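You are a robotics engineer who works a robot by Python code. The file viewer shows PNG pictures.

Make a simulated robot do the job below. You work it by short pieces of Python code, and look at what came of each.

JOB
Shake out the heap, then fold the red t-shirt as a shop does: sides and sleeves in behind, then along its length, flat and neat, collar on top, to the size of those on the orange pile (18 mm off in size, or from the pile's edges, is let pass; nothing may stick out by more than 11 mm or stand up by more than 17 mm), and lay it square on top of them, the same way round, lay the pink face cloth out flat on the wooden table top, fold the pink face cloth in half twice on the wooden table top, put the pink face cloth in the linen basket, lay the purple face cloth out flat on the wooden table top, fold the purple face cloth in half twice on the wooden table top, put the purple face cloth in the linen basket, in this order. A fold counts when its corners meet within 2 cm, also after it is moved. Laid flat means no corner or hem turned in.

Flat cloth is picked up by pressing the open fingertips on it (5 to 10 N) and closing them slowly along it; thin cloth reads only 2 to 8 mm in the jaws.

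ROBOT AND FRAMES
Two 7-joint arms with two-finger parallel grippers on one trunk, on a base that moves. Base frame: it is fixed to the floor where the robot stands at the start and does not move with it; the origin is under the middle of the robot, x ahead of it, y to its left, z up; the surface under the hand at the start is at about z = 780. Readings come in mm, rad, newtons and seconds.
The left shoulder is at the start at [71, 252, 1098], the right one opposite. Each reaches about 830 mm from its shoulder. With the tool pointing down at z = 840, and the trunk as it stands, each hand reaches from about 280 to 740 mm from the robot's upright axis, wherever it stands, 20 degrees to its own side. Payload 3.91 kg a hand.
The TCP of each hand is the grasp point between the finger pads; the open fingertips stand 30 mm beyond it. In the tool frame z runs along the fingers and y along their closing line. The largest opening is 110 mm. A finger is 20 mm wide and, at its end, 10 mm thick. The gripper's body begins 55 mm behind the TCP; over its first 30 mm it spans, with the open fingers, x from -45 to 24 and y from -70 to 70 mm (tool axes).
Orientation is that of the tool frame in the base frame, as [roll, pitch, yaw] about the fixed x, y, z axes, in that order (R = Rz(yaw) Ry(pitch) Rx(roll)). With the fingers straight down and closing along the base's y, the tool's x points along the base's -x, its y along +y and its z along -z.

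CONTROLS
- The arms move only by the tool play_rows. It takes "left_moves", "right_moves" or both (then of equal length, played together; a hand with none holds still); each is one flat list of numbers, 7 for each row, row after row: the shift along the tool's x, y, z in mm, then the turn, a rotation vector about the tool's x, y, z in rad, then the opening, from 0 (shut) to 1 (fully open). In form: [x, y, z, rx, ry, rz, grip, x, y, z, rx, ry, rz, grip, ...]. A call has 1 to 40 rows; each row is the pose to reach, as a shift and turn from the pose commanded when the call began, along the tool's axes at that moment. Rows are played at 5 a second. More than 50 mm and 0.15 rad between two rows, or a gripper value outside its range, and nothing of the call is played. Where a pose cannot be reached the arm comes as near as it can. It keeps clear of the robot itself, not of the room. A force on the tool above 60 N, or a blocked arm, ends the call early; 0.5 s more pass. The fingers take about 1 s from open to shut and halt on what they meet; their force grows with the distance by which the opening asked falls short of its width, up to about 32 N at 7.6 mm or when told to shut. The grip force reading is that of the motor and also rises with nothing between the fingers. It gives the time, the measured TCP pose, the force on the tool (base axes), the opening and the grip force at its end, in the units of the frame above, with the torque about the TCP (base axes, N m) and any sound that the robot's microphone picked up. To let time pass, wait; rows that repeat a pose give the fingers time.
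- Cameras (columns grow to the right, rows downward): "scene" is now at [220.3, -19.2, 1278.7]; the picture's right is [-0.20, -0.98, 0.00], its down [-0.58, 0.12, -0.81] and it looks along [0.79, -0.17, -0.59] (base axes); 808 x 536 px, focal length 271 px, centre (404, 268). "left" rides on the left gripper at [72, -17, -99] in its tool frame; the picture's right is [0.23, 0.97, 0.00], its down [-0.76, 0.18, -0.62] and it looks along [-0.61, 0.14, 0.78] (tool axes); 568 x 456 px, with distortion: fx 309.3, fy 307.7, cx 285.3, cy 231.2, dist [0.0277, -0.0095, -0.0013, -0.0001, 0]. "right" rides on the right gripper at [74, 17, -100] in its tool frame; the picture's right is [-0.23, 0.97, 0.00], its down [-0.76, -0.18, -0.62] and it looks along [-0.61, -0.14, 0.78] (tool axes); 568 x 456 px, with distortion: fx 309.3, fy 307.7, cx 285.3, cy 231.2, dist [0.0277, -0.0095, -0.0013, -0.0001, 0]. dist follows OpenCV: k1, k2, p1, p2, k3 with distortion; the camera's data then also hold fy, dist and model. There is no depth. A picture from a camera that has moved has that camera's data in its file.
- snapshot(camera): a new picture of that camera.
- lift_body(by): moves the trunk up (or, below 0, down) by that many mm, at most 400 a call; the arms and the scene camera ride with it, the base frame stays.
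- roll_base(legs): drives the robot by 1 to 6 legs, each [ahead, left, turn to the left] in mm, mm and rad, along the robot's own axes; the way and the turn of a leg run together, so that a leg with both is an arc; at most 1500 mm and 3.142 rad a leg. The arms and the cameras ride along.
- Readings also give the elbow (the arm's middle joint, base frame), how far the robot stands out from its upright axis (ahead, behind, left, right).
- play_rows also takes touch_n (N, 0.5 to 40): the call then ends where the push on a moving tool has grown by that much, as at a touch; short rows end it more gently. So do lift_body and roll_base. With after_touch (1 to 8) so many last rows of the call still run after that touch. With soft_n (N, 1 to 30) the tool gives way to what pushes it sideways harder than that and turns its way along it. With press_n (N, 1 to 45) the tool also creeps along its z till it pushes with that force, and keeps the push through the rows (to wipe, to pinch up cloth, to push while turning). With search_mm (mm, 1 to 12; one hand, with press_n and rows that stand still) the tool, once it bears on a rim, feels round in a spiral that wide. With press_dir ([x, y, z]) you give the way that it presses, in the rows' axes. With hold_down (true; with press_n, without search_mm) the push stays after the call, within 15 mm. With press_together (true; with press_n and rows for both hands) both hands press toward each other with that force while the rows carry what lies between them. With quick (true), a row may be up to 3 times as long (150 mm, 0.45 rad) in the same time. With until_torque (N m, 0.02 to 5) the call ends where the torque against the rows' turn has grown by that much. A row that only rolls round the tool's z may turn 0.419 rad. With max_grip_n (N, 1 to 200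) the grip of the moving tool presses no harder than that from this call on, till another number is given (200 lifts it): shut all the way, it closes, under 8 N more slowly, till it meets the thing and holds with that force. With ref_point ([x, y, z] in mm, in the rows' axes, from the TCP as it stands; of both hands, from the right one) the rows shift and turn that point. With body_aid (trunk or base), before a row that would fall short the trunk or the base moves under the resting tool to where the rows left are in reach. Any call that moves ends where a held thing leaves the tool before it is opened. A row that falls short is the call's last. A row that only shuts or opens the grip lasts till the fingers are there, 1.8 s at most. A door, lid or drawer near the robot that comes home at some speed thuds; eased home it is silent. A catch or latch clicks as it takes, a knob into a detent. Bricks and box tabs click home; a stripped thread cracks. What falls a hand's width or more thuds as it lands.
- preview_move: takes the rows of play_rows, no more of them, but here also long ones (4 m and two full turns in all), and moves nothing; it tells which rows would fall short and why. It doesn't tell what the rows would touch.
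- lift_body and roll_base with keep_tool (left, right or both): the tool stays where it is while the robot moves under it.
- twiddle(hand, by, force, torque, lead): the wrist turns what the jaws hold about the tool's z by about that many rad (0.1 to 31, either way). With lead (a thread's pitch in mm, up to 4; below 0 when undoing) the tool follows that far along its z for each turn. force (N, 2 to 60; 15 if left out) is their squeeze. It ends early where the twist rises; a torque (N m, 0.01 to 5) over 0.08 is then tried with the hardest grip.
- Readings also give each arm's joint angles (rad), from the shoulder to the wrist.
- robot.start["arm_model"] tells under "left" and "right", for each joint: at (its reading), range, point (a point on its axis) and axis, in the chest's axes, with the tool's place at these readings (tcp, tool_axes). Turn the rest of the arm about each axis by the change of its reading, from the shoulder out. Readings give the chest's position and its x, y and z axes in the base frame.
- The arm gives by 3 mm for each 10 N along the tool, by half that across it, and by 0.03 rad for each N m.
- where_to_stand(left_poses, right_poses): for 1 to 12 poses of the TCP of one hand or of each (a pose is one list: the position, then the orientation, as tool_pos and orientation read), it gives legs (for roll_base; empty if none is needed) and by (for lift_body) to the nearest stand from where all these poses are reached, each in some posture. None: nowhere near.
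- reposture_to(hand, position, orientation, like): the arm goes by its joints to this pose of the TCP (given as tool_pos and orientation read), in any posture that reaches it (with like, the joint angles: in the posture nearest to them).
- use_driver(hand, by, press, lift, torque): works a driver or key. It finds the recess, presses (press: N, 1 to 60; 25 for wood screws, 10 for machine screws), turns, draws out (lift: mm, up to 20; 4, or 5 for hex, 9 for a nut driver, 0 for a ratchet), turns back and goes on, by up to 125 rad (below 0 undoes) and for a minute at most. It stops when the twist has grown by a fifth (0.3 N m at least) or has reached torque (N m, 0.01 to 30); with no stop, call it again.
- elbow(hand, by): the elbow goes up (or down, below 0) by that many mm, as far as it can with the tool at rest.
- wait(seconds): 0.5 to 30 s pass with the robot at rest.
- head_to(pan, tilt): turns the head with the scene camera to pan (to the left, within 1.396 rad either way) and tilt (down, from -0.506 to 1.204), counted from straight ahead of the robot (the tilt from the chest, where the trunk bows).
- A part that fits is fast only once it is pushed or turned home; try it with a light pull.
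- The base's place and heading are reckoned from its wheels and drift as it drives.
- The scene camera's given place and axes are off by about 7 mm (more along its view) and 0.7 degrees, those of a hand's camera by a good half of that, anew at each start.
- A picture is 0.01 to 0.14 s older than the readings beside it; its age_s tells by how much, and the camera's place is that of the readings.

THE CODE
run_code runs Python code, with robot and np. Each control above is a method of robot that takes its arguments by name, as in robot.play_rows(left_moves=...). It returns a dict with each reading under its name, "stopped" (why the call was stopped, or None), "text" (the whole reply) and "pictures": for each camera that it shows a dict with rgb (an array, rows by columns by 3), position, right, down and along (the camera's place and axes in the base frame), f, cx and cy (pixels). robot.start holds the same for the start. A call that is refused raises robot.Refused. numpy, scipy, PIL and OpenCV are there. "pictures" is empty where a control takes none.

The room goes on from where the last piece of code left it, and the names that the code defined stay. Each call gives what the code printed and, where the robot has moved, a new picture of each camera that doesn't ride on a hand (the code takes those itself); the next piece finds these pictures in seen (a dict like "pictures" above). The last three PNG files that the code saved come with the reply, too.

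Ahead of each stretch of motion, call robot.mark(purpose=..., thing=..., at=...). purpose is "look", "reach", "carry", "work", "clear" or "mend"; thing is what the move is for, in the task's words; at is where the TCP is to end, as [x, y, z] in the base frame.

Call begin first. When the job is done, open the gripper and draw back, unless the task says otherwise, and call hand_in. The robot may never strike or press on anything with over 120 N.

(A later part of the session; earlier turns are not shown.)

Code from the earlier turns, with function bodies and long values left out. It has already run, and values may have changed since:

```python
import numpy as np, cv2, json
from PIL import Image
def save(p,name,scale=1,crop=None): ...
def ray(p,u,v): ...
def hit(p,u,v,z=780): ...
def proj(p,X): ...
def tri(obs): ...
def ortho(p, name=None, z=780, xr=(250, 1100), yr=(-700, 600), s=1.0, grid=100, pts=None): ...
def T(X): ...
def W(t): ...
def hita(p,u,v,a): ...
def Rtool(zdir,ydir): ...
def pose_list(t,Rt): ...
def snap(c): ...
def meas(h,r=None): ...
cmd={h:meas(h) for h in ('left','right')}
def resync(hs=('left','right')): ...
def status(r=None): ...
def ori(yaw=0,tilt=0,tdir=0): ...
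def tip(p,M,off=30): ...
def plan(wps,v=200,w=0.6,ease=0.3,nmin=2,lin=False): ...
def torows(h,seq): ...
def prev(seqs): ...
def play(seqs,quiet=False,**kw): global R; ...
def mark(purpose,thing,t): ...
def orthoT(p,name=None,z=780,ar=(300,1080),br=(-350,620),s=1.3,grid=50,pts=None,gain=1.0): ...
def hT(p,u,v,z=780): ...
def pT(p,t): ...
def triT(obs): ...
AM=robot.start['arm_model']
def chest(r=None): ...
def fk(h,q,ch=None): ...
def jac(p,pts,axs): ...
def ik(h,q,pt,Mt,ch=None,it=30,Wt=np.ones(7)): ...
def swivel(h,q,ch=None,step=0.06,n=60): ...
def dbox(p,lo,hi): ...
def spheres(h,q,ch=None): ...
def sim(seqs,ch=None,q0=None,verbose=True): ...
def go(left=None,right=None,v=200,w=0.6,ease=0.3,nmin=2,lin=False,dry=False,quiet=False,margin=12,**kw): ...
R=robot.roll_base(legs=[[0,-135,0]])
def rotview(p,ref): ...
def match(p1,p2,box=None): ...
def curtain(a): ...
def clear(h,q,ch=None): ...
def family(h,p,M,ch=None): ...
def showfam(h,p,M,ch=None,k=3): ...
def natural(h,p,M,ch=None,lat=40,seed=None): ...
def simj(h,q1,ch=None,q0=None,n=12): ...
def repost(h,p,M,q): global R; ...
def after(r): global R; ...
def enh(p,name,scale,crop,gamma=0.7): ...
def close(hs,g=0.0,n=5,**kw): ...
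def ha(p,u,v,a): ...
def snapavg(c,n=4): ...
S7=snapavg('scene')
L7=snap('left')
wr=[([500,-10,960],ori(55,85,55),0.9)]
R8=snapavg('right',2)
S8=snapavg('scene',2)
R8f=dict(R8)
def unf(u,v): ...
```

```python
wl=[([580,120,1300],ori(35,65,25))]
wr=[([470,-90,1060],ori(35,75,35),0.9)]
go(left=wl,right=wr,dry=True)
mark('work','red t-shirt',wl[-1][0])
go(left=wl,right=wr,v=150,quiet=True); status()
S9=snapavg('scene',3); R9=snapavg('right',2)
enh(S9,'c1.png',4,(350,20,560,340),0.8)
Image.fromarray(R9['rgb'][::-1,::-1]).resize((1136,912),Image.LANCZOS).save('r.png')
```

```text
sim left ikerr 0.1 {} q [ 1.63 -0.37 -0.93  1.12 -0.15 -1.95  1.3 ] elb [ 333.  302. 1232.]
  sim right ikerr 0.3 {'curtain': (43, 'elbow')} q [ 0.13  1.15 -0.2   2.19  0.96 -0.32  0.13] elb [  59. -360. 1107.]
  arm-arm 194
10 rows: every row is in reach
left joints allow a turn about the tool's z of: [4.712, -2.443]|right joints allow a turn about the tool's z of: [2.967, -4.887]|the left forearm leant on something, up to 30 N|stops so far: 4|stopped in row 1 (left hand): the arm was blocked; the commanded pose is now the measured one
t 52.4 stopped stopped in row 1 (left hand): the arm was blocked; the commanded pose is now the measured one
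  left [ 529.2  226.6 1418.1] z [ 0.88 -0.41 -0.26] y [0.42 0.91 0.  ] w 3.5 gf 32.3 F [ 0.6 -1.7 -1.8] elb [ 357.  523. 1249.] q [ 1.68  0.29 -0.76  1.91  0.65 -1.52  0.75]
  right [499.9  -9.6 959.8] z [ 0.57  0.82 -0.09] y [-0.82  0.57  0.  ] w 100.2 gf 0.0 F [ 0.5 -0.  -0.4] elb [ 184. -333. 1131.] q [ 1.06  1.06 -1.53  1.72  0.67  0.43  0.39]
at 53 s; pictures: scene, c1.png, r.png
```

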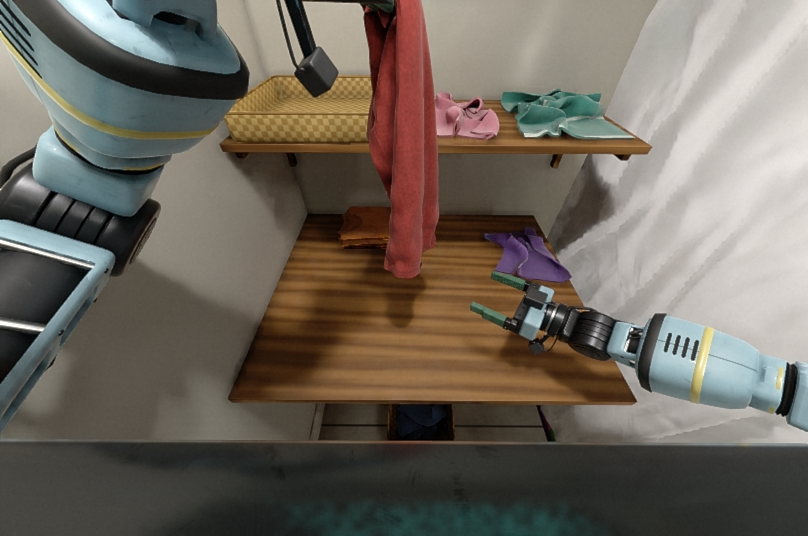

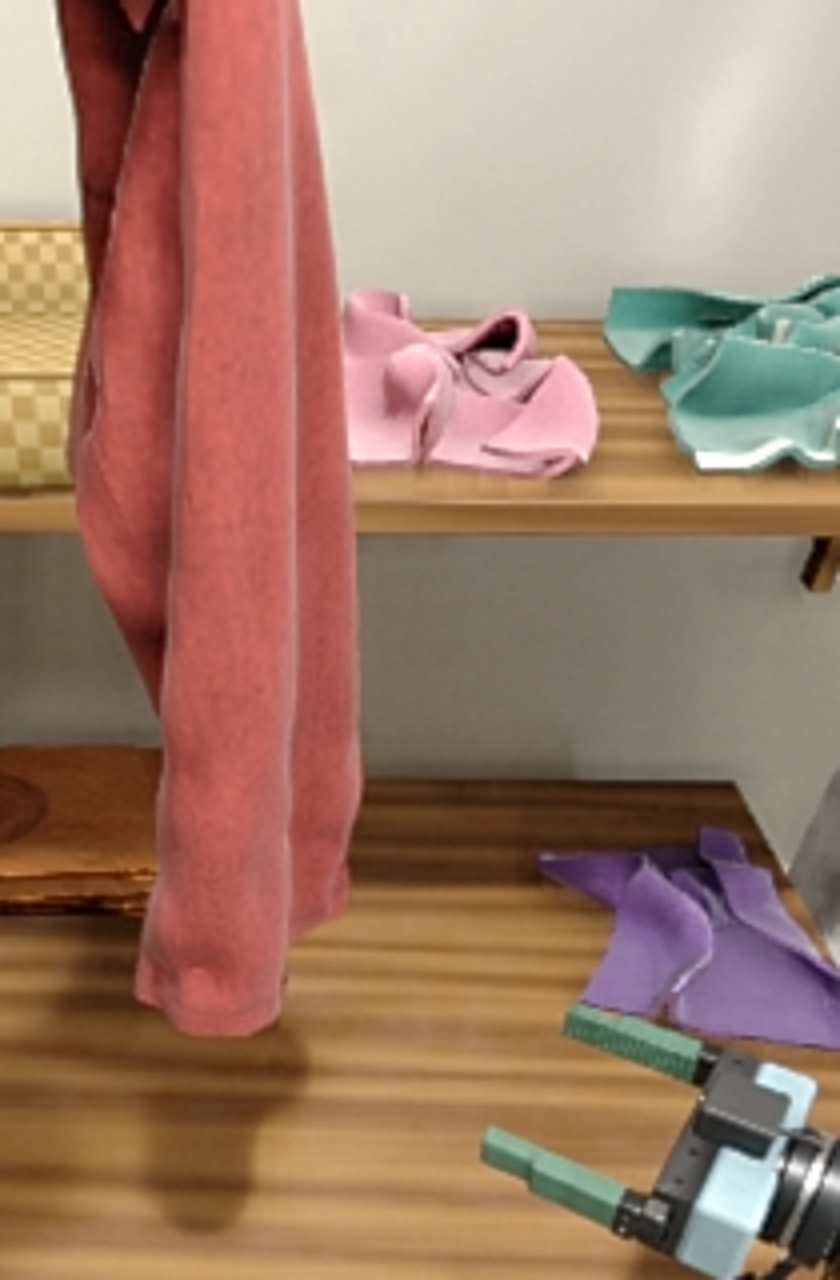

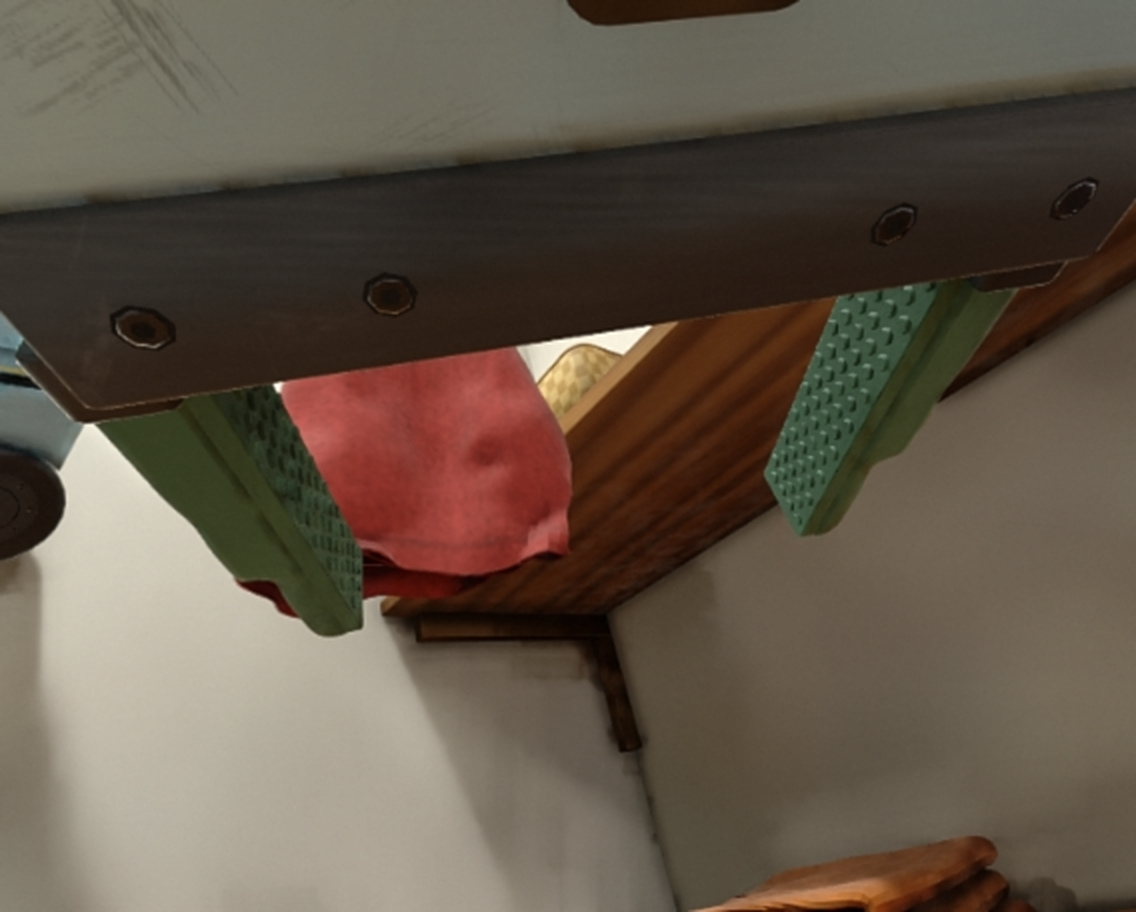

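```python
def spheres(h,q,ch=None):
    p,M,pts,axs=fk(h,q,ch); sh,el,wr=pts[1],pts[3],pts[5]; o=[]
    for s in (0,0.5): o.append(('upper',sh+(el-sh)*s,68))
    o.append(('elbow',el,77))
    for s,r in ((0.25,62),(0.55,72),(0.75,58)): o.append(('fore',el+(wr-el)*s,r))
    o.append(('wrist',wr,54)); o.append(('flange',p-M[:,2]*135,45))
    for y in (-40,40): o.append(('body',p+M@np.array([-10,y,-80]),30))
    o.append(('cam',p+M@np.array([78,-17 if h=='left' else 17,-104]),24))
    return o
def curtain(a): return np.interp(a,[0,450,900,1060],[-485,-475,-390,-375])
def jmargin(h,q):
    lo,hi=np.array(AM[h]['range']).T; m=np.minimum(q-lo,hi-q); m[3]=min(hi[3]-q[3]+0.1,q[3]-0.2); i=int(m.argmin()); return float(m[i]),i+1
def sim(seqs,ch=None,q0=None,verbose=True):
    worst=1e9; qs={}; allp={}; jw=9
    for h,s in seqs.items():
        q=np.array((q0 or {}).get(h,R[h+'_joint angles'])); b={}; emax=0; allp[h]=[]; jm=(9,0); j0=jmargin(h,q)[0]
        for p,M,g in s:
            q,e=ik(h,q,p,M,ch); emax=max(emax,e); allp[h].append(q); jm=min(jm,jmargin(h,q))
            for k,v in clear(h,q,ch).items():
                if k not in b or v[0]<b[k][0]: b[k]=v
        qs[h]=q; worst=min(worst,min(v[0] for v in b.values())); jw=min(jw,jm[0] if jm[0]<j0-0.02 else 9)
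        if verbose: print('  sim',h,'ikerr',round(emax,1),'jm',round(jm[0],2),'j%d'%jm[1],{k:(int(v[0]),v[1]) for k,v in b.items() if v[0]<80},'q',q,'elb',fk(h,q,ch)[2][3].round())
    if len(seqs)==2 and verbose:
        dm=min(min(np.linalg.norm(c1-c2)-r1-r2 for _,c1,r1 in spheres('left',ql,ch) for _,c2,r2 in spheres('right',qr,ch)) for ql,qr in zip(allp['left'],allp['right']))
        print('  arm-arm',round(dm))
    return worst,qs,jw
def go(left=None,right=None,v=200,w=0.6,ease=0.3,nmin=2,lin=False,dry=False,quiet=False,margin=12,jm=0.2,force=False,**kw):
    wps={h:x for h,x in (('left',left),('right',right)) if x}
    s=plan(wps,v,w,ease,nmin,lin)
    worst,qs,jw=sim(s,verbose=dry or not quiet)
    pv=prev(s)
    if dry: print(len(next(iter(s.values()))),'rows:',pv); return s
    if worst<margin: sim(s); raise RuntimeError('clearance %.0f'%worst)
    if jw<jm: sim(s); raise RuntimeError('joint margin %.2f'%jw)
    if 'every row is in reach' not in pv and not force: raise RuntimeError(pv)
    return play(s,quiet,**kw)
def showsw(h,k=2):
    print(h,'now',np.array(R[h+'_joint angles']),T(R[h+'_elbow']).round())
    for qq,e in swivel(h,R[h+'_joint angles'],step=0.1,n=22)[::k]: print('  ',qq,e.round(),'jm %.2f'%jmargin(h,qq)[0],{k_:int(v[0]) for k_,v in clear(h,qq).items() if v[0]<70})
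showsw('left'); showsw('right')
r=robot.preview_move(left_moves=[0,0,5,0,0,0,0]); print(r)
```

```text
left now [ 1.68  0.29 -0.76  1.91  0.65 -1.52  0.75] [ 357.  523. 1249.]
   [ 1.36 -0.37 -0.16  1.91  0.04 -1.8   0.  ] [ 329.  321. 1161.] jm 0.03 {}
   [ 1.38 -0.27 -0.23  1.91  0.14 -1.79  0.12] [ 340.  351. 1163.] jm 0.13 {}
   [ 1.41 -0.17 -0.31  1.91  0.23 -1.77  0.23] [ 350.  382. 1169.] jm 0.23 {}
   [ 1.44 -0.07 -0.39  1.91  0.33 -1.74  0.35] [ 356.  413. 1179.] jm 0.27 {}
   [ 1.49  0.03 -0.47  1.91  0.42 -1.7   0.45] [ 361.  443. 1192.] jm 0.31 {}
   [ 1.54  0.12 -0.56  1.91  0.5  -1.65  0.56] [ 362.  471. 1208.] jm 0.36 {'wall': 49}
   [ 1.6   0.21 -0.66  1.91  0.58 -1.59  0.66] [ 361.  498. 1228.] jm 0.42 {'wall': 22}
   [ 1.71  0.33 -0.81  1.91  0.68 -1.49  0.79] [ 354.  533. 1261.] jm 0.52 {'wall': -12}
   [ 1.8   0.39 -0.92  1.91  0.74 -1.42  0.88] [ 346.  552. 1285.] jm 0.59 {'wall': -31}
   [ 1.89  0.45 -1.04  1.91  0.8  -1.34  0.96] [ 336.  568. 1310.] jm 0.67 {'wall': -47}
   [ 1.99  0.49 -1.16  1.91  0.85 -1.26  1.03] [ 325.  580. 1336.] jm 0.71 {'wall': -59}
   [ 2.09  0.53 -1.29  1.91  0.89 -1.19  1.1 ] [ 312.  589. 1361.] jm 0.71 {'wall': -67}
   [ 2.2   0.55 -1.41  1.91  0.92 -1.11  1.17] [ 298.  594. 1385.] jm 0.71 {'wall': -73}
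   [ 2.3   0.56 -1.54  1.91  0.95 -1.03  1.23] [ 283.  596. 1409.] jm 0.66 {'wall': -75}
   [ 2.41  0.55 -1.67  1.91  0.98 -0.95  1.3 ] [ 268.  595. 1433.] jm 0.56 {'wall': -74}
   [ 2.52  0.54 -1.8   1.91  1.   -0.86  1.37] [ 251.  591. 1456.] jm 0.45 {'wall': -70}
   [ 2.62  0.51 -1.93  1.91  1.01 -0.78  1.44] [ 233.  584. 1477.] jm 0.35 {'wall': -62}
   [ 2.72  0.47 -2.05  1.91  1.02 -0.69  1.52] [ 215.  573. 1498.] jm 0.25 {'wall': -52}
right now [ 1.06  1.06 -1.53  1.72  0.67  0.43  0.39] [ 184. -333. 1131.]
   [ 0.41  0.83 -0.58  1.72 -0.76  0.45  1.54] [ 115. -293. 1026.] jm 0.89 {}
   [ 0.45  0.87 -0.66  1.72 -0.62  0.42  1.44] [ 122. -302. 1037.] jm 0.89 {}
   [ 0.5   0.91 -0.74  1.72 -0.49  0.39  1.33] [ 128. -308. 1048.] jm 0.89 {}
   [ 0.55  0.94 -0.82  1.72 -0.35  0.37  1.22] [ 134. -314. 1058.] jm 0.89 {}
   [ 0.6   0.96 -0.9   1.72 -0.21  0.36  1.11] [ 140. -318. 1067.] jm 0.89 {}
   [ 0.65  0.98 -0.97  1.72 -0.08  0.36  1.  ] [ 145. -322. 1076.] jm 0.89 {}
   [ 0.71  1.   -1.05  1.72  0.05  0.36  0.89] [ 151. -325. 1085.] jm 0.89 {}
   [ 0.77  1.02 -1.14  1.72  0.19  0.36  0.78] [ 157. -328. 1094.] jm 0.89 {}
   [ 0.83  1.03 -1.23  1.72  0.31  0.37  0.68] [ 163. -330. 1102.] jm 0.89 {}
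   [ 0.9   1.04 -1.32  1.72  0.44  0.39  0.58] [ 170. -332. 1112.] jm 0.89 {}
   [ 0.98  1.05 -1.42  1.72  0.56  0.41  0.48] [ 177. -333. 1121.] jm 0.89 {}
   [ 1.1   1.06 -1.59  1.72  0.73  0.45  0.35] [ 188. -333. 1136.] jm 0.89 {}
   [ 1.19  1.05 -1.71  1.72  0.83  0.48  0.28] [ 196. -333. 1147.] jm 0.86 {}
   [ 1.29  1.04 -1.83  1.72  0.93  0.52  0.21] [ 205. -331. 1158.] jm 0.73 {}
   [ 1.38  1.03 -1.96  1.72  1.03  0.56  0.15] [ 215. -329. 1169.] jm 0.61 {}
   [ 1.47  1.   -2.09  1.72  1.12  0.62  0.1 ] [ 226. -325. 1182.] jm 0.47 {}
   [ 1.57  0.97 -2.22  1.72  1.2   0.68  0.06] [ 237. -319. 1195.] jm 0.34 {}
   [ 1.65  0.93 -2.36  1.72  1.29  0.74  0.02] [ 250. -311. 1209.] jm 0.21 {}
   [ 1.73  0.87 -2.49  1.72  1.37  0.82 -0.01] [ 264. -300. 1223.] jm 0.08 {}
{'stopped': None, 'text': 'every row is in reach', 'every row is in reach': '', 'pictures': {}}
at 53 s; pictures: scene
```

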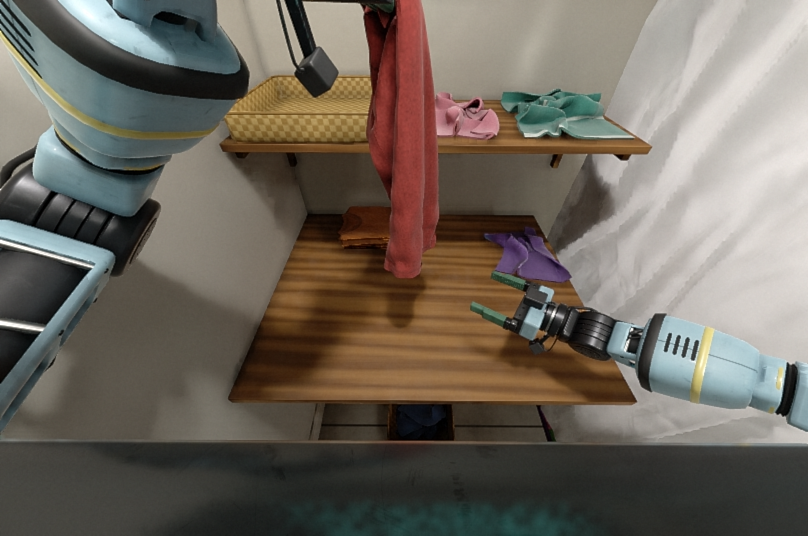

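```python
mark('mend','red t-shirt',cmd['left'][0])
after(robot.elbow(hand='left',by=-45))
wr=[([520,30,1010],ori(10,45,10),0.9)]
go(right=wr,dry=True)
wr2=[([505,10,975],ori(35,55,35),0.9),([520,30,1010],ori(10,45,10),0.9)]
go(right=wr2,dry=True)
```

```text
t 54.1 stopped None
  left [ 528.6  226.6 1418.7] z [ 0.88 -0.41 -0.26] y [0.42 0.91 0.  ] w 3.5 gf 32.5 F [ 0.3 -1.9 -1.6] elb [ 361.  466. 1204.] q [ 1.53  0.1  -0.54  1.91  0.48 -1.66  0.53]
  right [499.9 -10.  960.5] z [ 0.57  0.82 -0.09] y [-0.82  0.57  0.  ] w 100.2 gf 0.1 F [ 0.8 -0.2 -0.1] elb [ 184. -333. 1131.] q [ 1.06  1.06 -1.53  1.73  0.67  0.43  0.39]
base [ 20.04 190.84] 0.005 [550.0, 280.0, 340.0, 600.0] chest [  13.03  192.45 1253.7 ] [ 0.98  0.01 -0.17] [-503.0, 12.0]
  sim right ikerr 0.2 jm 0.5 j4 {'curtain': (67, 'elbow')} q [ 0.7   0.49 -0.63  2.09  0.31 -1.5   0.64] elb [ 208. -201. 1003.]
11 rows: every row is in reach
  sim right ikerr 0.1 jm 0.51 j4 {'curtain': (66, 'elbow')} q [ 0.84  0.63 -0.83  2.09  0.39 -1.43  0.82] elb [ 227. -236. 1042.]
11 rows: every row is in reach
at 54 s; pictures: scene
```

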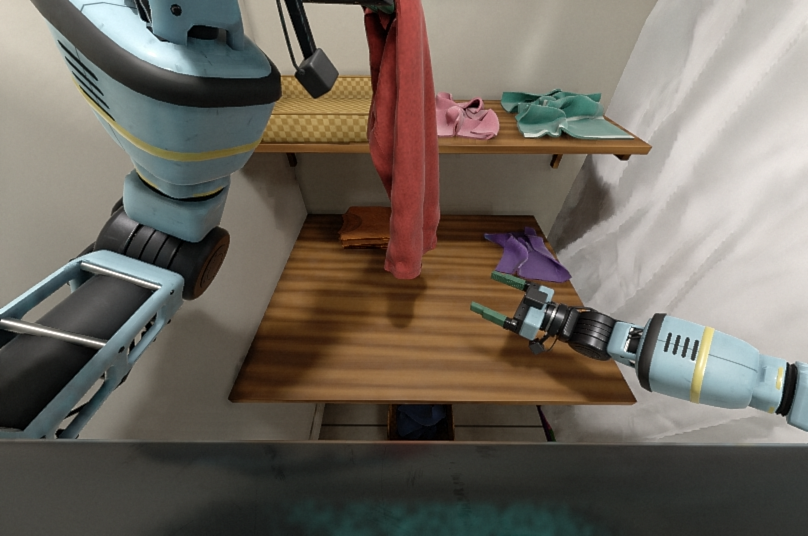

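```python
wr=[([520,-40,1020],ori(5,45,5),0.9)]
mark('mend','red t-shirt',wr[-1][0])
go(right=wr)
mark('mend','red t-shirt',cmd['left'][0])
after(robot.roll_base(legs=[[0,-100,0]],keep_tool='left'))
wl=[([550,380,1230],ori(-20,70,-20)),([560,330,1050],ori(-20,55,-20)),([560,200,900],ori(-20,45,-25)),([560,70,835],ori(-20,40,-30))]
go(left=wl,dry=True)
```

```text
sim right ikerr 0.2 jm 0.47 j4 {'curtain': (64, 'elbow')} q [ 0.67  0.65 -0.54  2.12  0.4  -1.47  0.67] elb [ 188. -247. 1021.]
right joints allow a turn about the tool's z of: [2.618, -4.887]|stops so far: 4
t 57.2 stopped None
  left [ 528.7  226.4 1418.2] z [ 0.88 -0.41 -0.25] y [0.42 0.91 0.  ] w 3.5 gf 32.4 F [ 0.4 -2.  -1.8] elb [ 361.  466. 1204.] q [ 1.52  0.1  -0.55  1.91  0.48 -1.66  0.54]
  right [ 520.   -39.5 1019.8] z [ 0.7   0.07 -0.71] y [-0.09  1.    0.01] w 100.2 gf 0.0 F [-0.1 -0.4 -0.7] elb [ 191. -256. 1030.] q [ 0.69  0.68 -0.58  2.12  0.43 -1.45  0.71]
t 59.9 stopped None
  left [ 527.8  227.2 1418. ] z [ 0.88 -0.41 -0.25] y [0.42 0.91 0.01] w 3.5 gf 32.8 F [ 0.7 -2.2 -2.1] elb [ 348.  431. 1186.] q [ 1.45  0.29 -0.36  2.    0.66 -1.67  0.42]
  right [ 519.9 -139.  1019.8] z [ 0.71  0.06 -0.71] y [-0.09  1.   -0.  ] w 100.2 gf 0.2 F [-0.3 -0.2 -0.7] elb [ 191. -355. 1031.] q [ 0.7   0.68 -0.58  2.12  0.42 -1.46  0.71]
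base [17.05 95.4 ] 0.003 [540.0, 280.0, 400.0, 530.0] chest [  12.74   93.81 1253.9 ] [ 0.99  0.   -0.17] [-503.0, 11.0]
  sim left ikerr 0.0 jm 0.33 j2 {'wall': (-5, 'elbow'), 'table': (63, 'cam')} q [ 0.63 -0.07 -0.62  1.3   0.13 -1.02  0.28] elb [199. 304. 965.]
21 rows: every row is in reach
at 60 s; pictures: scene
```

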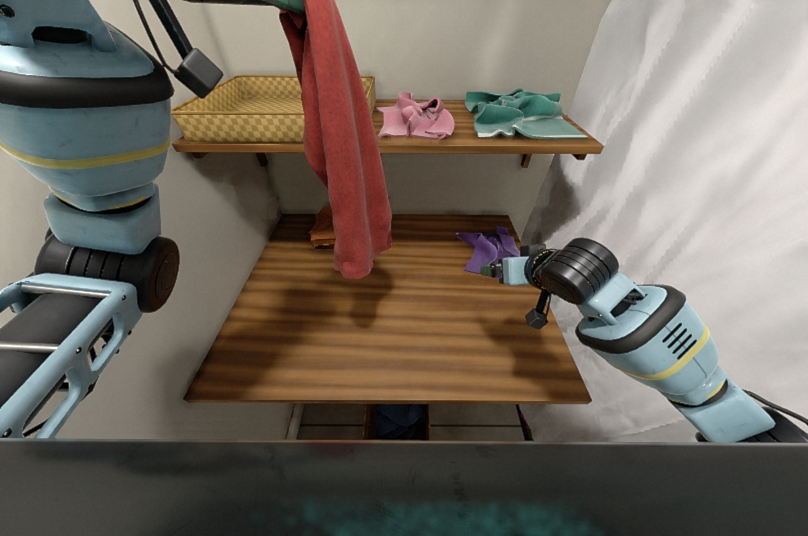

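```python
wl=[([560,340,1230],ori(5,75,5)),([570,320,1060],ori(0,55,0)),([570,200,900],ori(-10,45,-15)),([570,60,835],ori(-15,40,-25))]
s=go(left=wl,dry=True)
def trace(s,h,k=2):
    q=np.array(R[h+'_joint angles'])
    for i,(p,M,g) in enumerate(s[h]):
        q,e=ik(h,q,p,M)
        if i%k==0: print(i,p.round(),q,fk(h,q)[2][3].round())
trace(s,'left')
```

```text
sim left ikerr 0.0 jm 0.34 j6 {'wall': (26, 'elbow'), 'table': (63, 'cam')} q [ 0.74 -0.03 -0.81  1.23  0.14 -1.    0.56] elb [228. 316. 982.]
21 rows: every row is in reach
0 [ 530.  238. 1408.] [ 1.42  0.31 -0.36  2.02  0.64 -1.67  0.42] [ 344.  439. 1177.]
2 [ 543.  293. 1349.] [ 1.24  0.42 -0.34  2.13  0.51 -1.63  0.46] [ 314.  475. 1127.]
4 [ 554.  330. 1283.] [ 1.05  0.49 -0.36  2.18  0.3  -1.56  0.54] [ 278.  494. 1081.]
6 [ 562.  340. 1213.] [ 0.9   0.49 -0.42  2.18  0.1  -1.52  0.63] [ 250.  493. 1045.]
8 [ 567.  333. 1135.] [ 0.79  0.49 -0.44  2.11  0.15 -1.47  0.62] [ 227.  493. 1023.]
10 [ 570.  320. 1060.] [ 0.72  0.48 -0.48  2.02  0.2  -1.43  0.61] [ 212.  487. 1007.]
12 [570. 288. 991.] [ 0.66  0.44 -0.55  1.91  0.2  -1.3   0.59] [197. 474. 990.]
14 [570. 235. 929.] [ 0.64  0.34 -0.63  1.77  0.18 -1.19  0.58] [197. 442. 977.]
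16 [570. 177. 884.] [ 0.66  0.23 -0.71  1.6   0.17 -1.12  0.56] [205. 404. 971.]
18 [570. 108. 850.] [ 0.7   0.08 -0.78  1.39  0.15 -1.05  0.56] [218. 353. 973.]
20 [570.  60. 835.] [ 0.74 -0.03 -0.81  1.23  0.14 -1.    0.56] [228. 316. 982.]
at 61 s; pictures: scene
```

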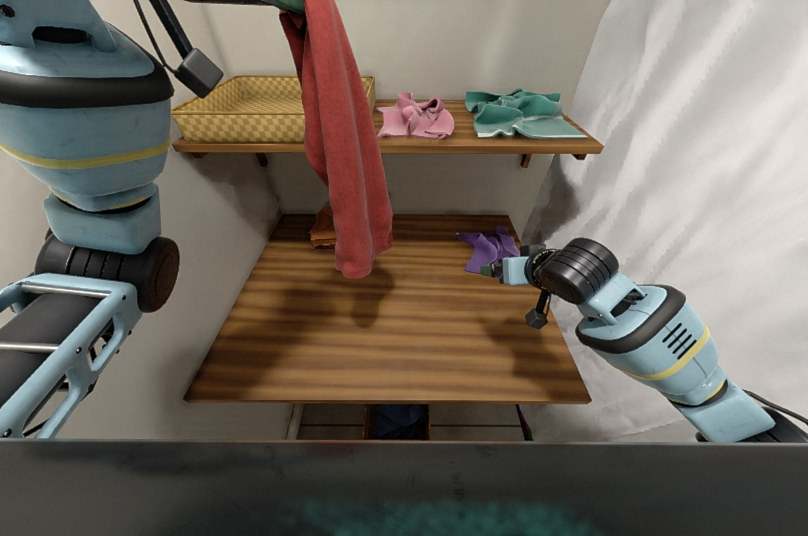

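```python
wl=[([590,325,1210],ori(5,75,5)),([585,270,1060],ori(0,55,0)),([560,160,920],ori(-10,45,-15)),([540,50,835],ori(-15,40,-25))]
mark('work','red t-shirt',wl[-1][0])
go(left=wl)
S10=snapavg('scene',3); L10=snap('left'); R10=snap('right')
orthoT(S10,'o.png',z=795,ar=(330,830),br=(-150,550),s=2)
save(L10,'l.png',2)
```

```text
sim left ikerr 0.0 jm 0.35 j6 {'wall': (41, 'elbow'), 'table': (63, 'cam')} q [ 0.68 -0.01 -0.85  1.34  0.09 -1.05  0.62] elb [212. 320. 970.]
left joints allow a turn about the tool's z of: [5.236, -0.698]|stops so far: 4
t 65.3 stopped None
  left [540.1  49.2 835.6] z [ 0.58 -0.27 -0.77] y [ 0.3   0.95 -0.11] w 3.5 gf 31.9 F [ 0.4 -0.6 -0.5] elb [212. 319. 971.] q [ 0.68 -0.01 -0.84  1.34  0.09 -1.05  0.62]
  right [ 519.9 -139.2 1020.7] z [ 0.71  0.06 -0.71] y [-0.09  1.   -0.  ] w 100.2 gf 0.0 F [-0.1 -0.3 -0.4] elb [ 191. -355. 1031.] q [ 0.7   0.68 -0.58  2.12  0.42 -1.46  0.71]
at 65 s; pictures: scene, o.png, l.png
```

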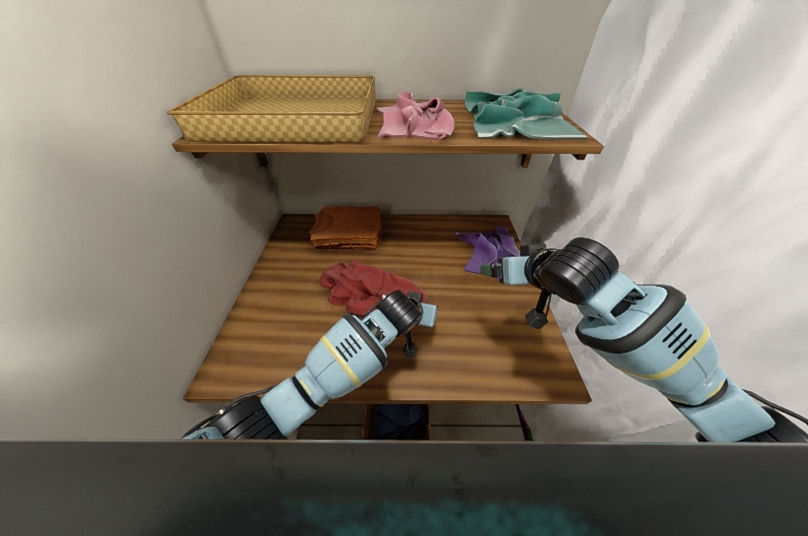

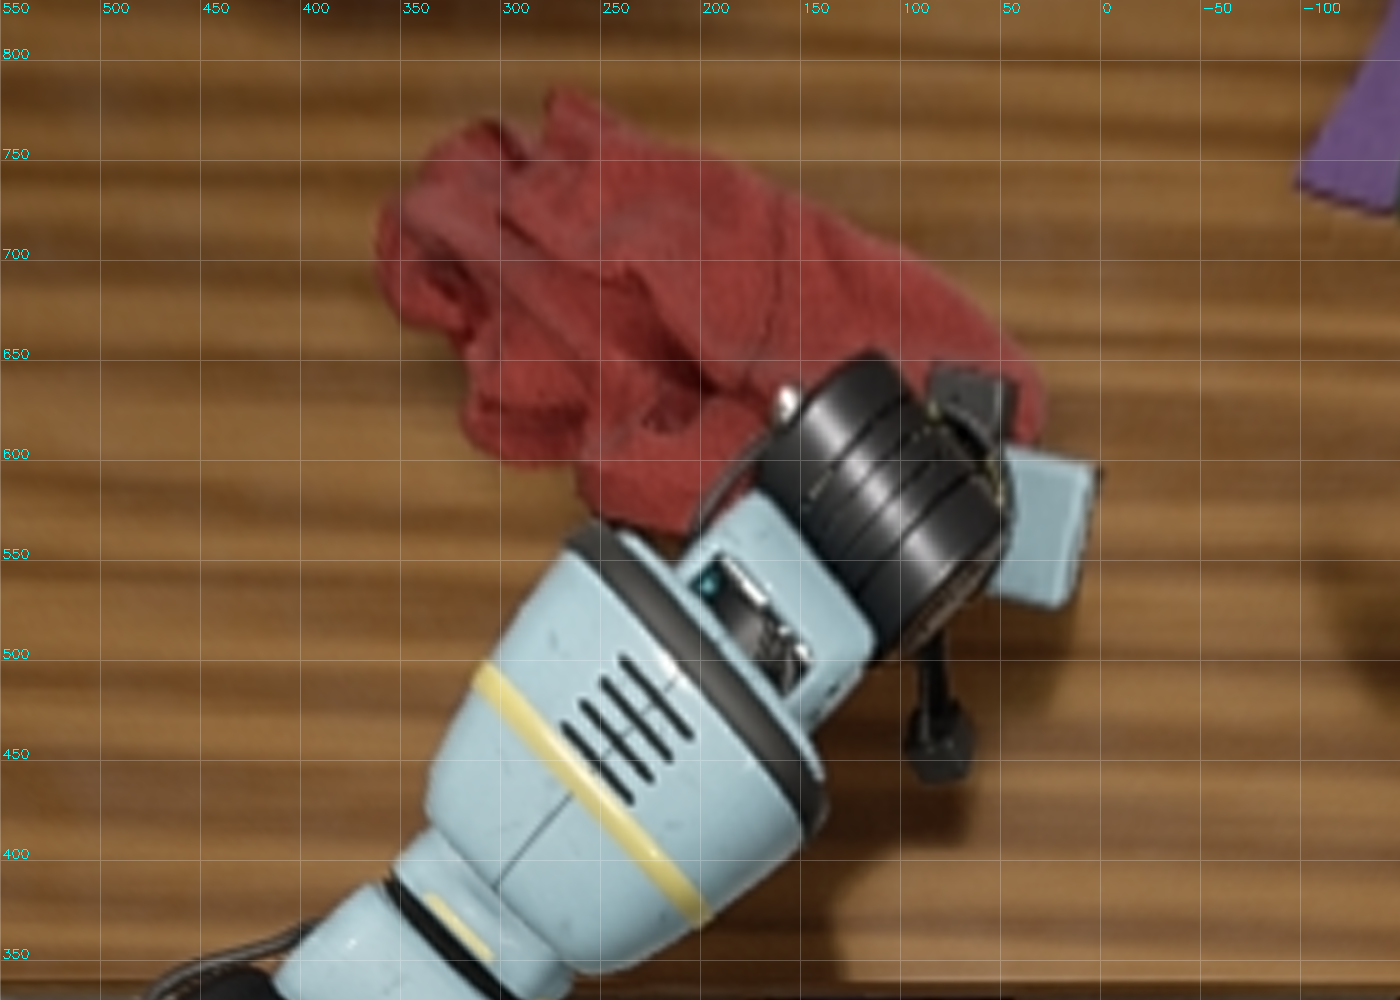

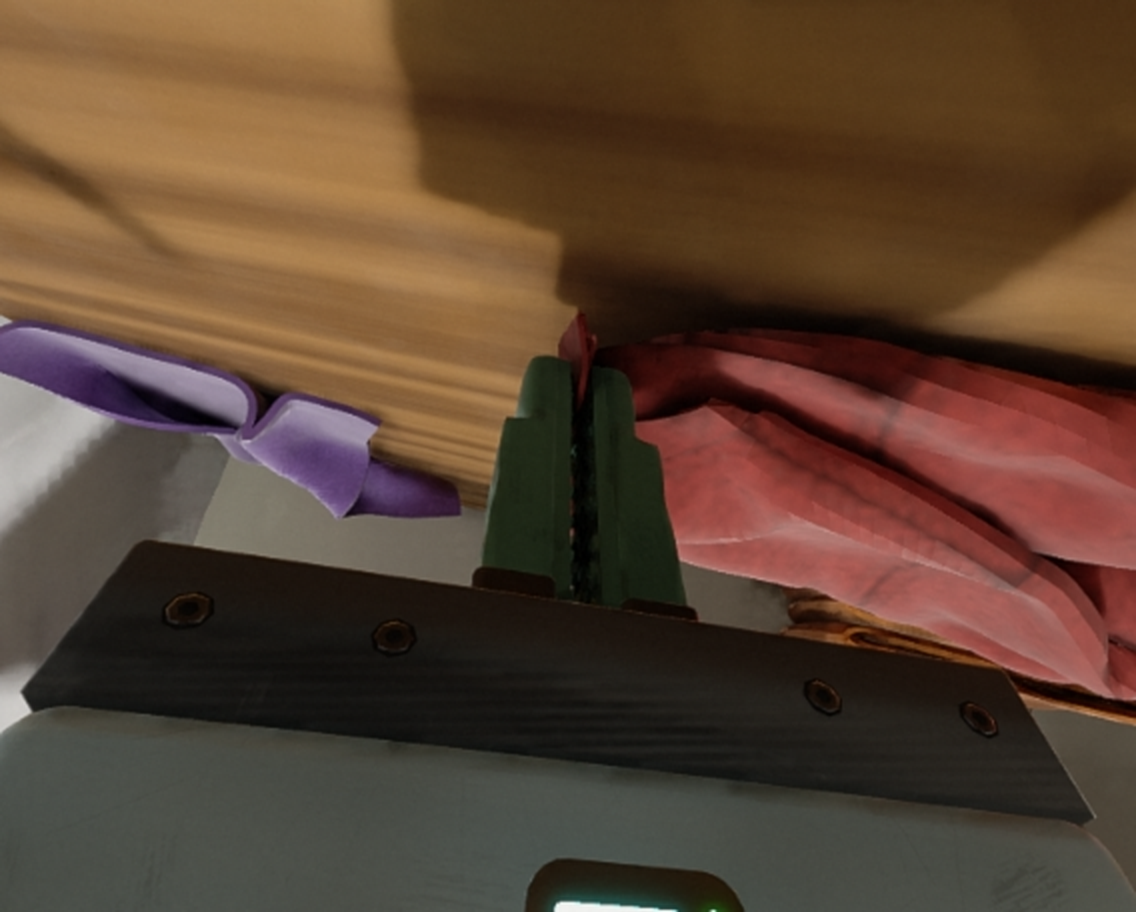

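```python
mark('clear','red t-shirt',cmd['left'][0])
close(['left'],g=0.5,n=2,quiet=True)
wl=[([520,55,900],ori(-10,30,-15),0.8),([535,190,935],ori(0,18,0),1.0)]
mark('reach','red t-shirt',wl[-1][0])
go(left=wl)
L11=snapavg('left',3); S11=snapavg('scene',3)
def flip(p):
    q=dict(p); q['rgb']=p['rgb'][::-1,::-1]; return q
enh(flip(L11),'l.png',2.8,(0,130,568,456),0.75)
orthoT(L11,'o.png',z=800,ar=(480,820),br=(-30,400),s=3,gain=1.3)
```

```text
left joints allow a turn about the tool's z of: [5.236, -0.698]|stops so far: 4
  sim left ikerr 0.1 jm 0.2 j6 {} q [ 0.8   0.09 -0.6   1.59  0.26 -1.8   0.61] elb [248. 360. 997.]
left joints allow a turn about the tool's z of: [4.189, -1.396]|stops so far: 4
t 68.4 stopped None
  left [534.7 189.5 935.1] z [ 0.31 -0.   -0.95] y [-0.  1. -0.] w 107.5 gf 0.0 F [ 0.2 -0.7  0.1] elb [248. 360. 995.] q [ 0.8   0.09 -0.6   1.6   0.26 -1.8   0.61]
  right [ 519.7 -139.8 1020. ] z [ 0.7   0.06 -0.71] y [-0.09  1.   -0.  ] w 100.2 gf 0.0 F [-0.2 -0.3 -0.6] elb [ 191. -356. 1030.] q [ 0.7   0.68 -0.58  2.12  0.42 -1.46  0.71]
at 68 s; pictures: scene, l.png, o.png
```

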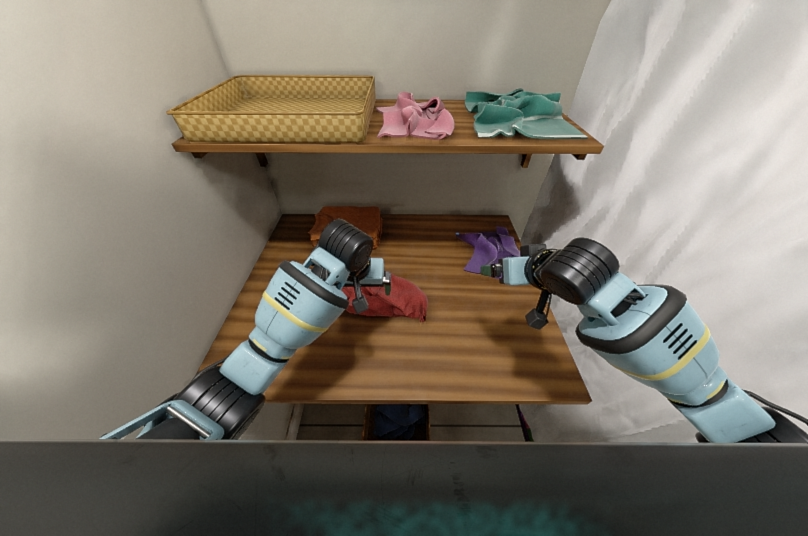

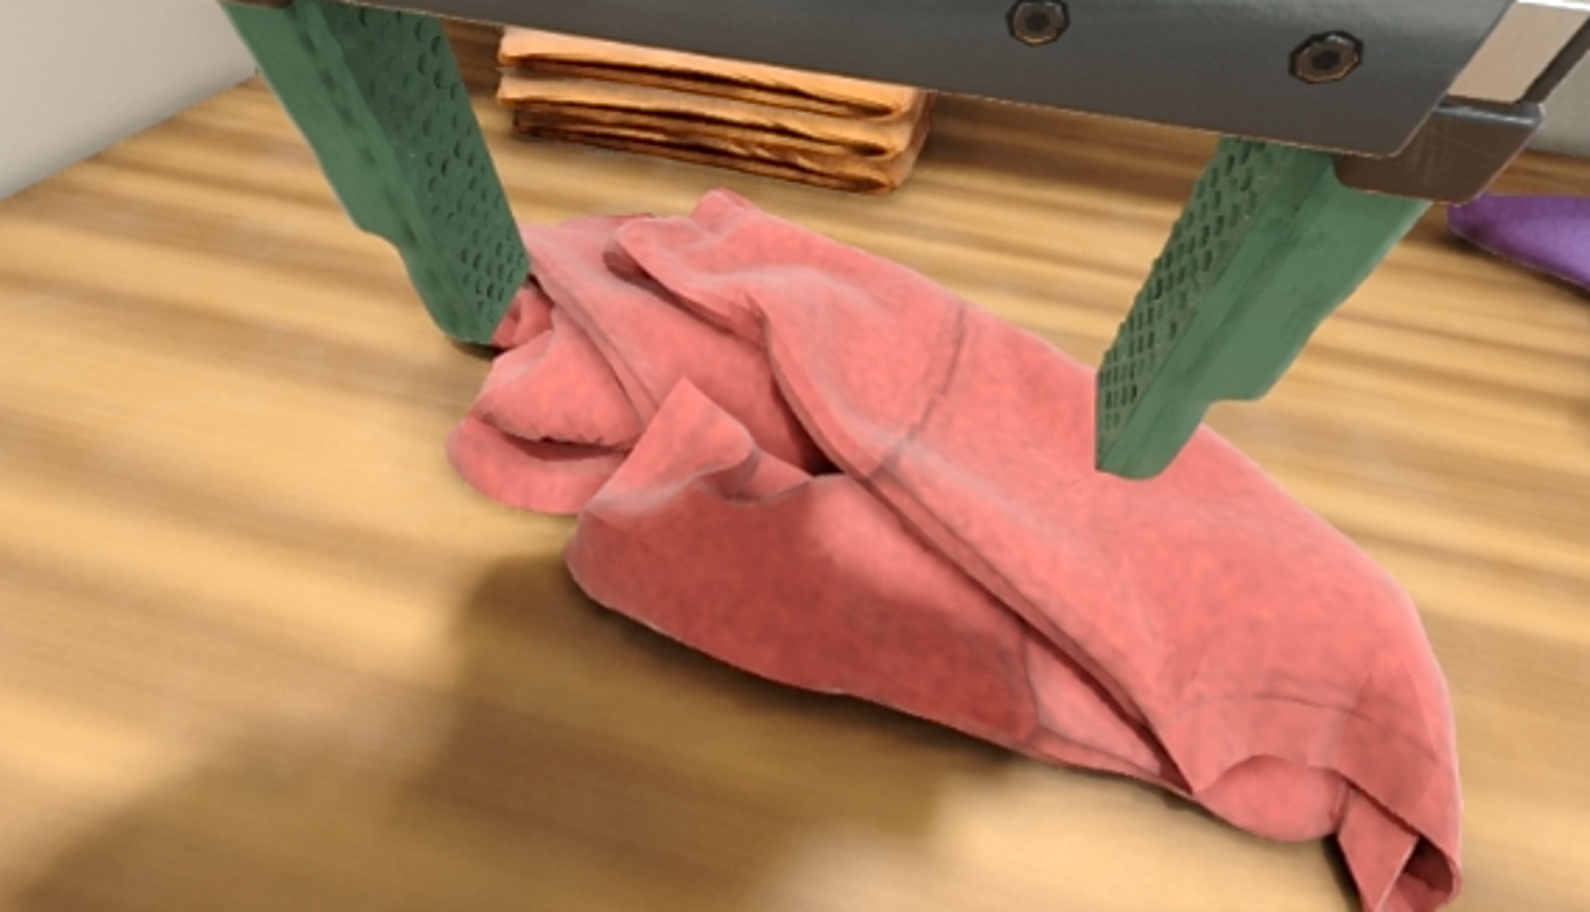

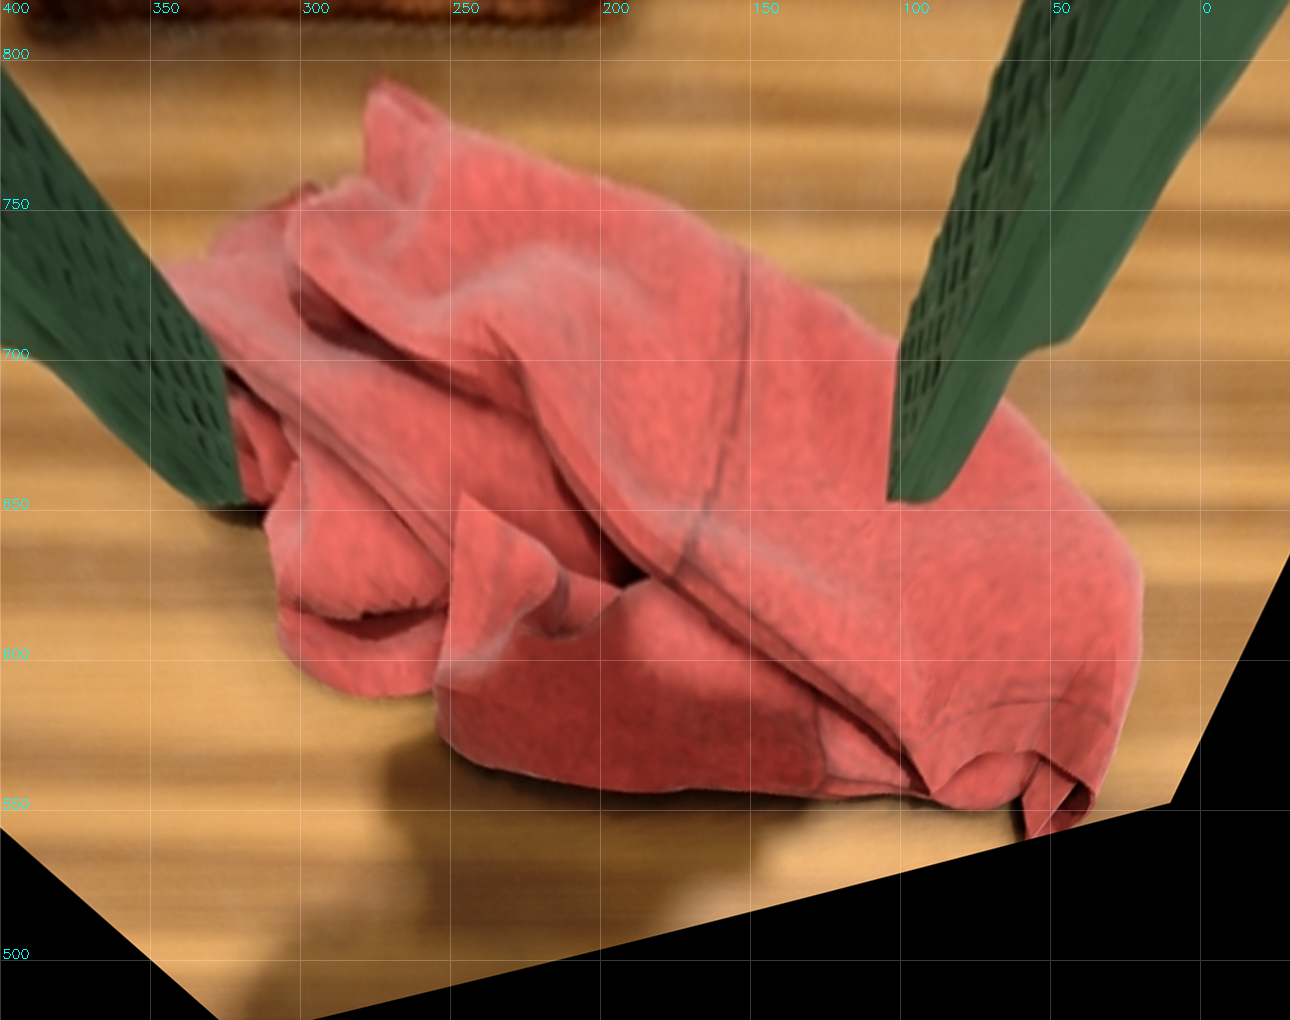

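```python
def fl(u,v,s=2.8,o=(0,130)): return unf(u/s+o[0],v/s+o[1])
print('A',triT([(L11,*fl(884,466)),(L10,1030/2,572/2)]))
print('B',triT([(L11,*fl(1038,728)),(L10,915/2,375/2)]))
print('A scene',pT(S10,[612,170,825]))
for z in (800,815,830,845): print(z,'A',hT(L11,*fl(884,466),z),'B',hT(L11,*fl(1038,728),z),'neck',hT(L11,*fl(1195,790),z))
enh(flip(L10),'c1.png',5,(0,100,290,310),0.75)
R11=snap('right'); enh(flip(R11),'r.png',2.8,(0,130,568,456),0.75)
```

```text
A (array([612.4, 171.6, 822.7]), [0.0, 0.0])
B (array([567.3, 121.4, 791.3]), [1.2, 1.2])
A scene [377.75 294.39]
800 A [634.34 171.37 800.  ] B [561.06 124.53 800.  ] neck [556.14  89.27 800.  ]
815 A [619.8  171.52 815.  ] B [551.86 128.09 815.  ] neck [547.3  95.4 815. ]
830 A [605.26 171.67 830.  ] B [542.66 131.65 830.  ] neck [538.46 101.53 830.  ]
845 A [590.72 171.82 845.  ] B [533.45 135.21 845.  ] neck [529.61 107.66 845.  ]
at 68 s; pictures: c1.png, r.png
```

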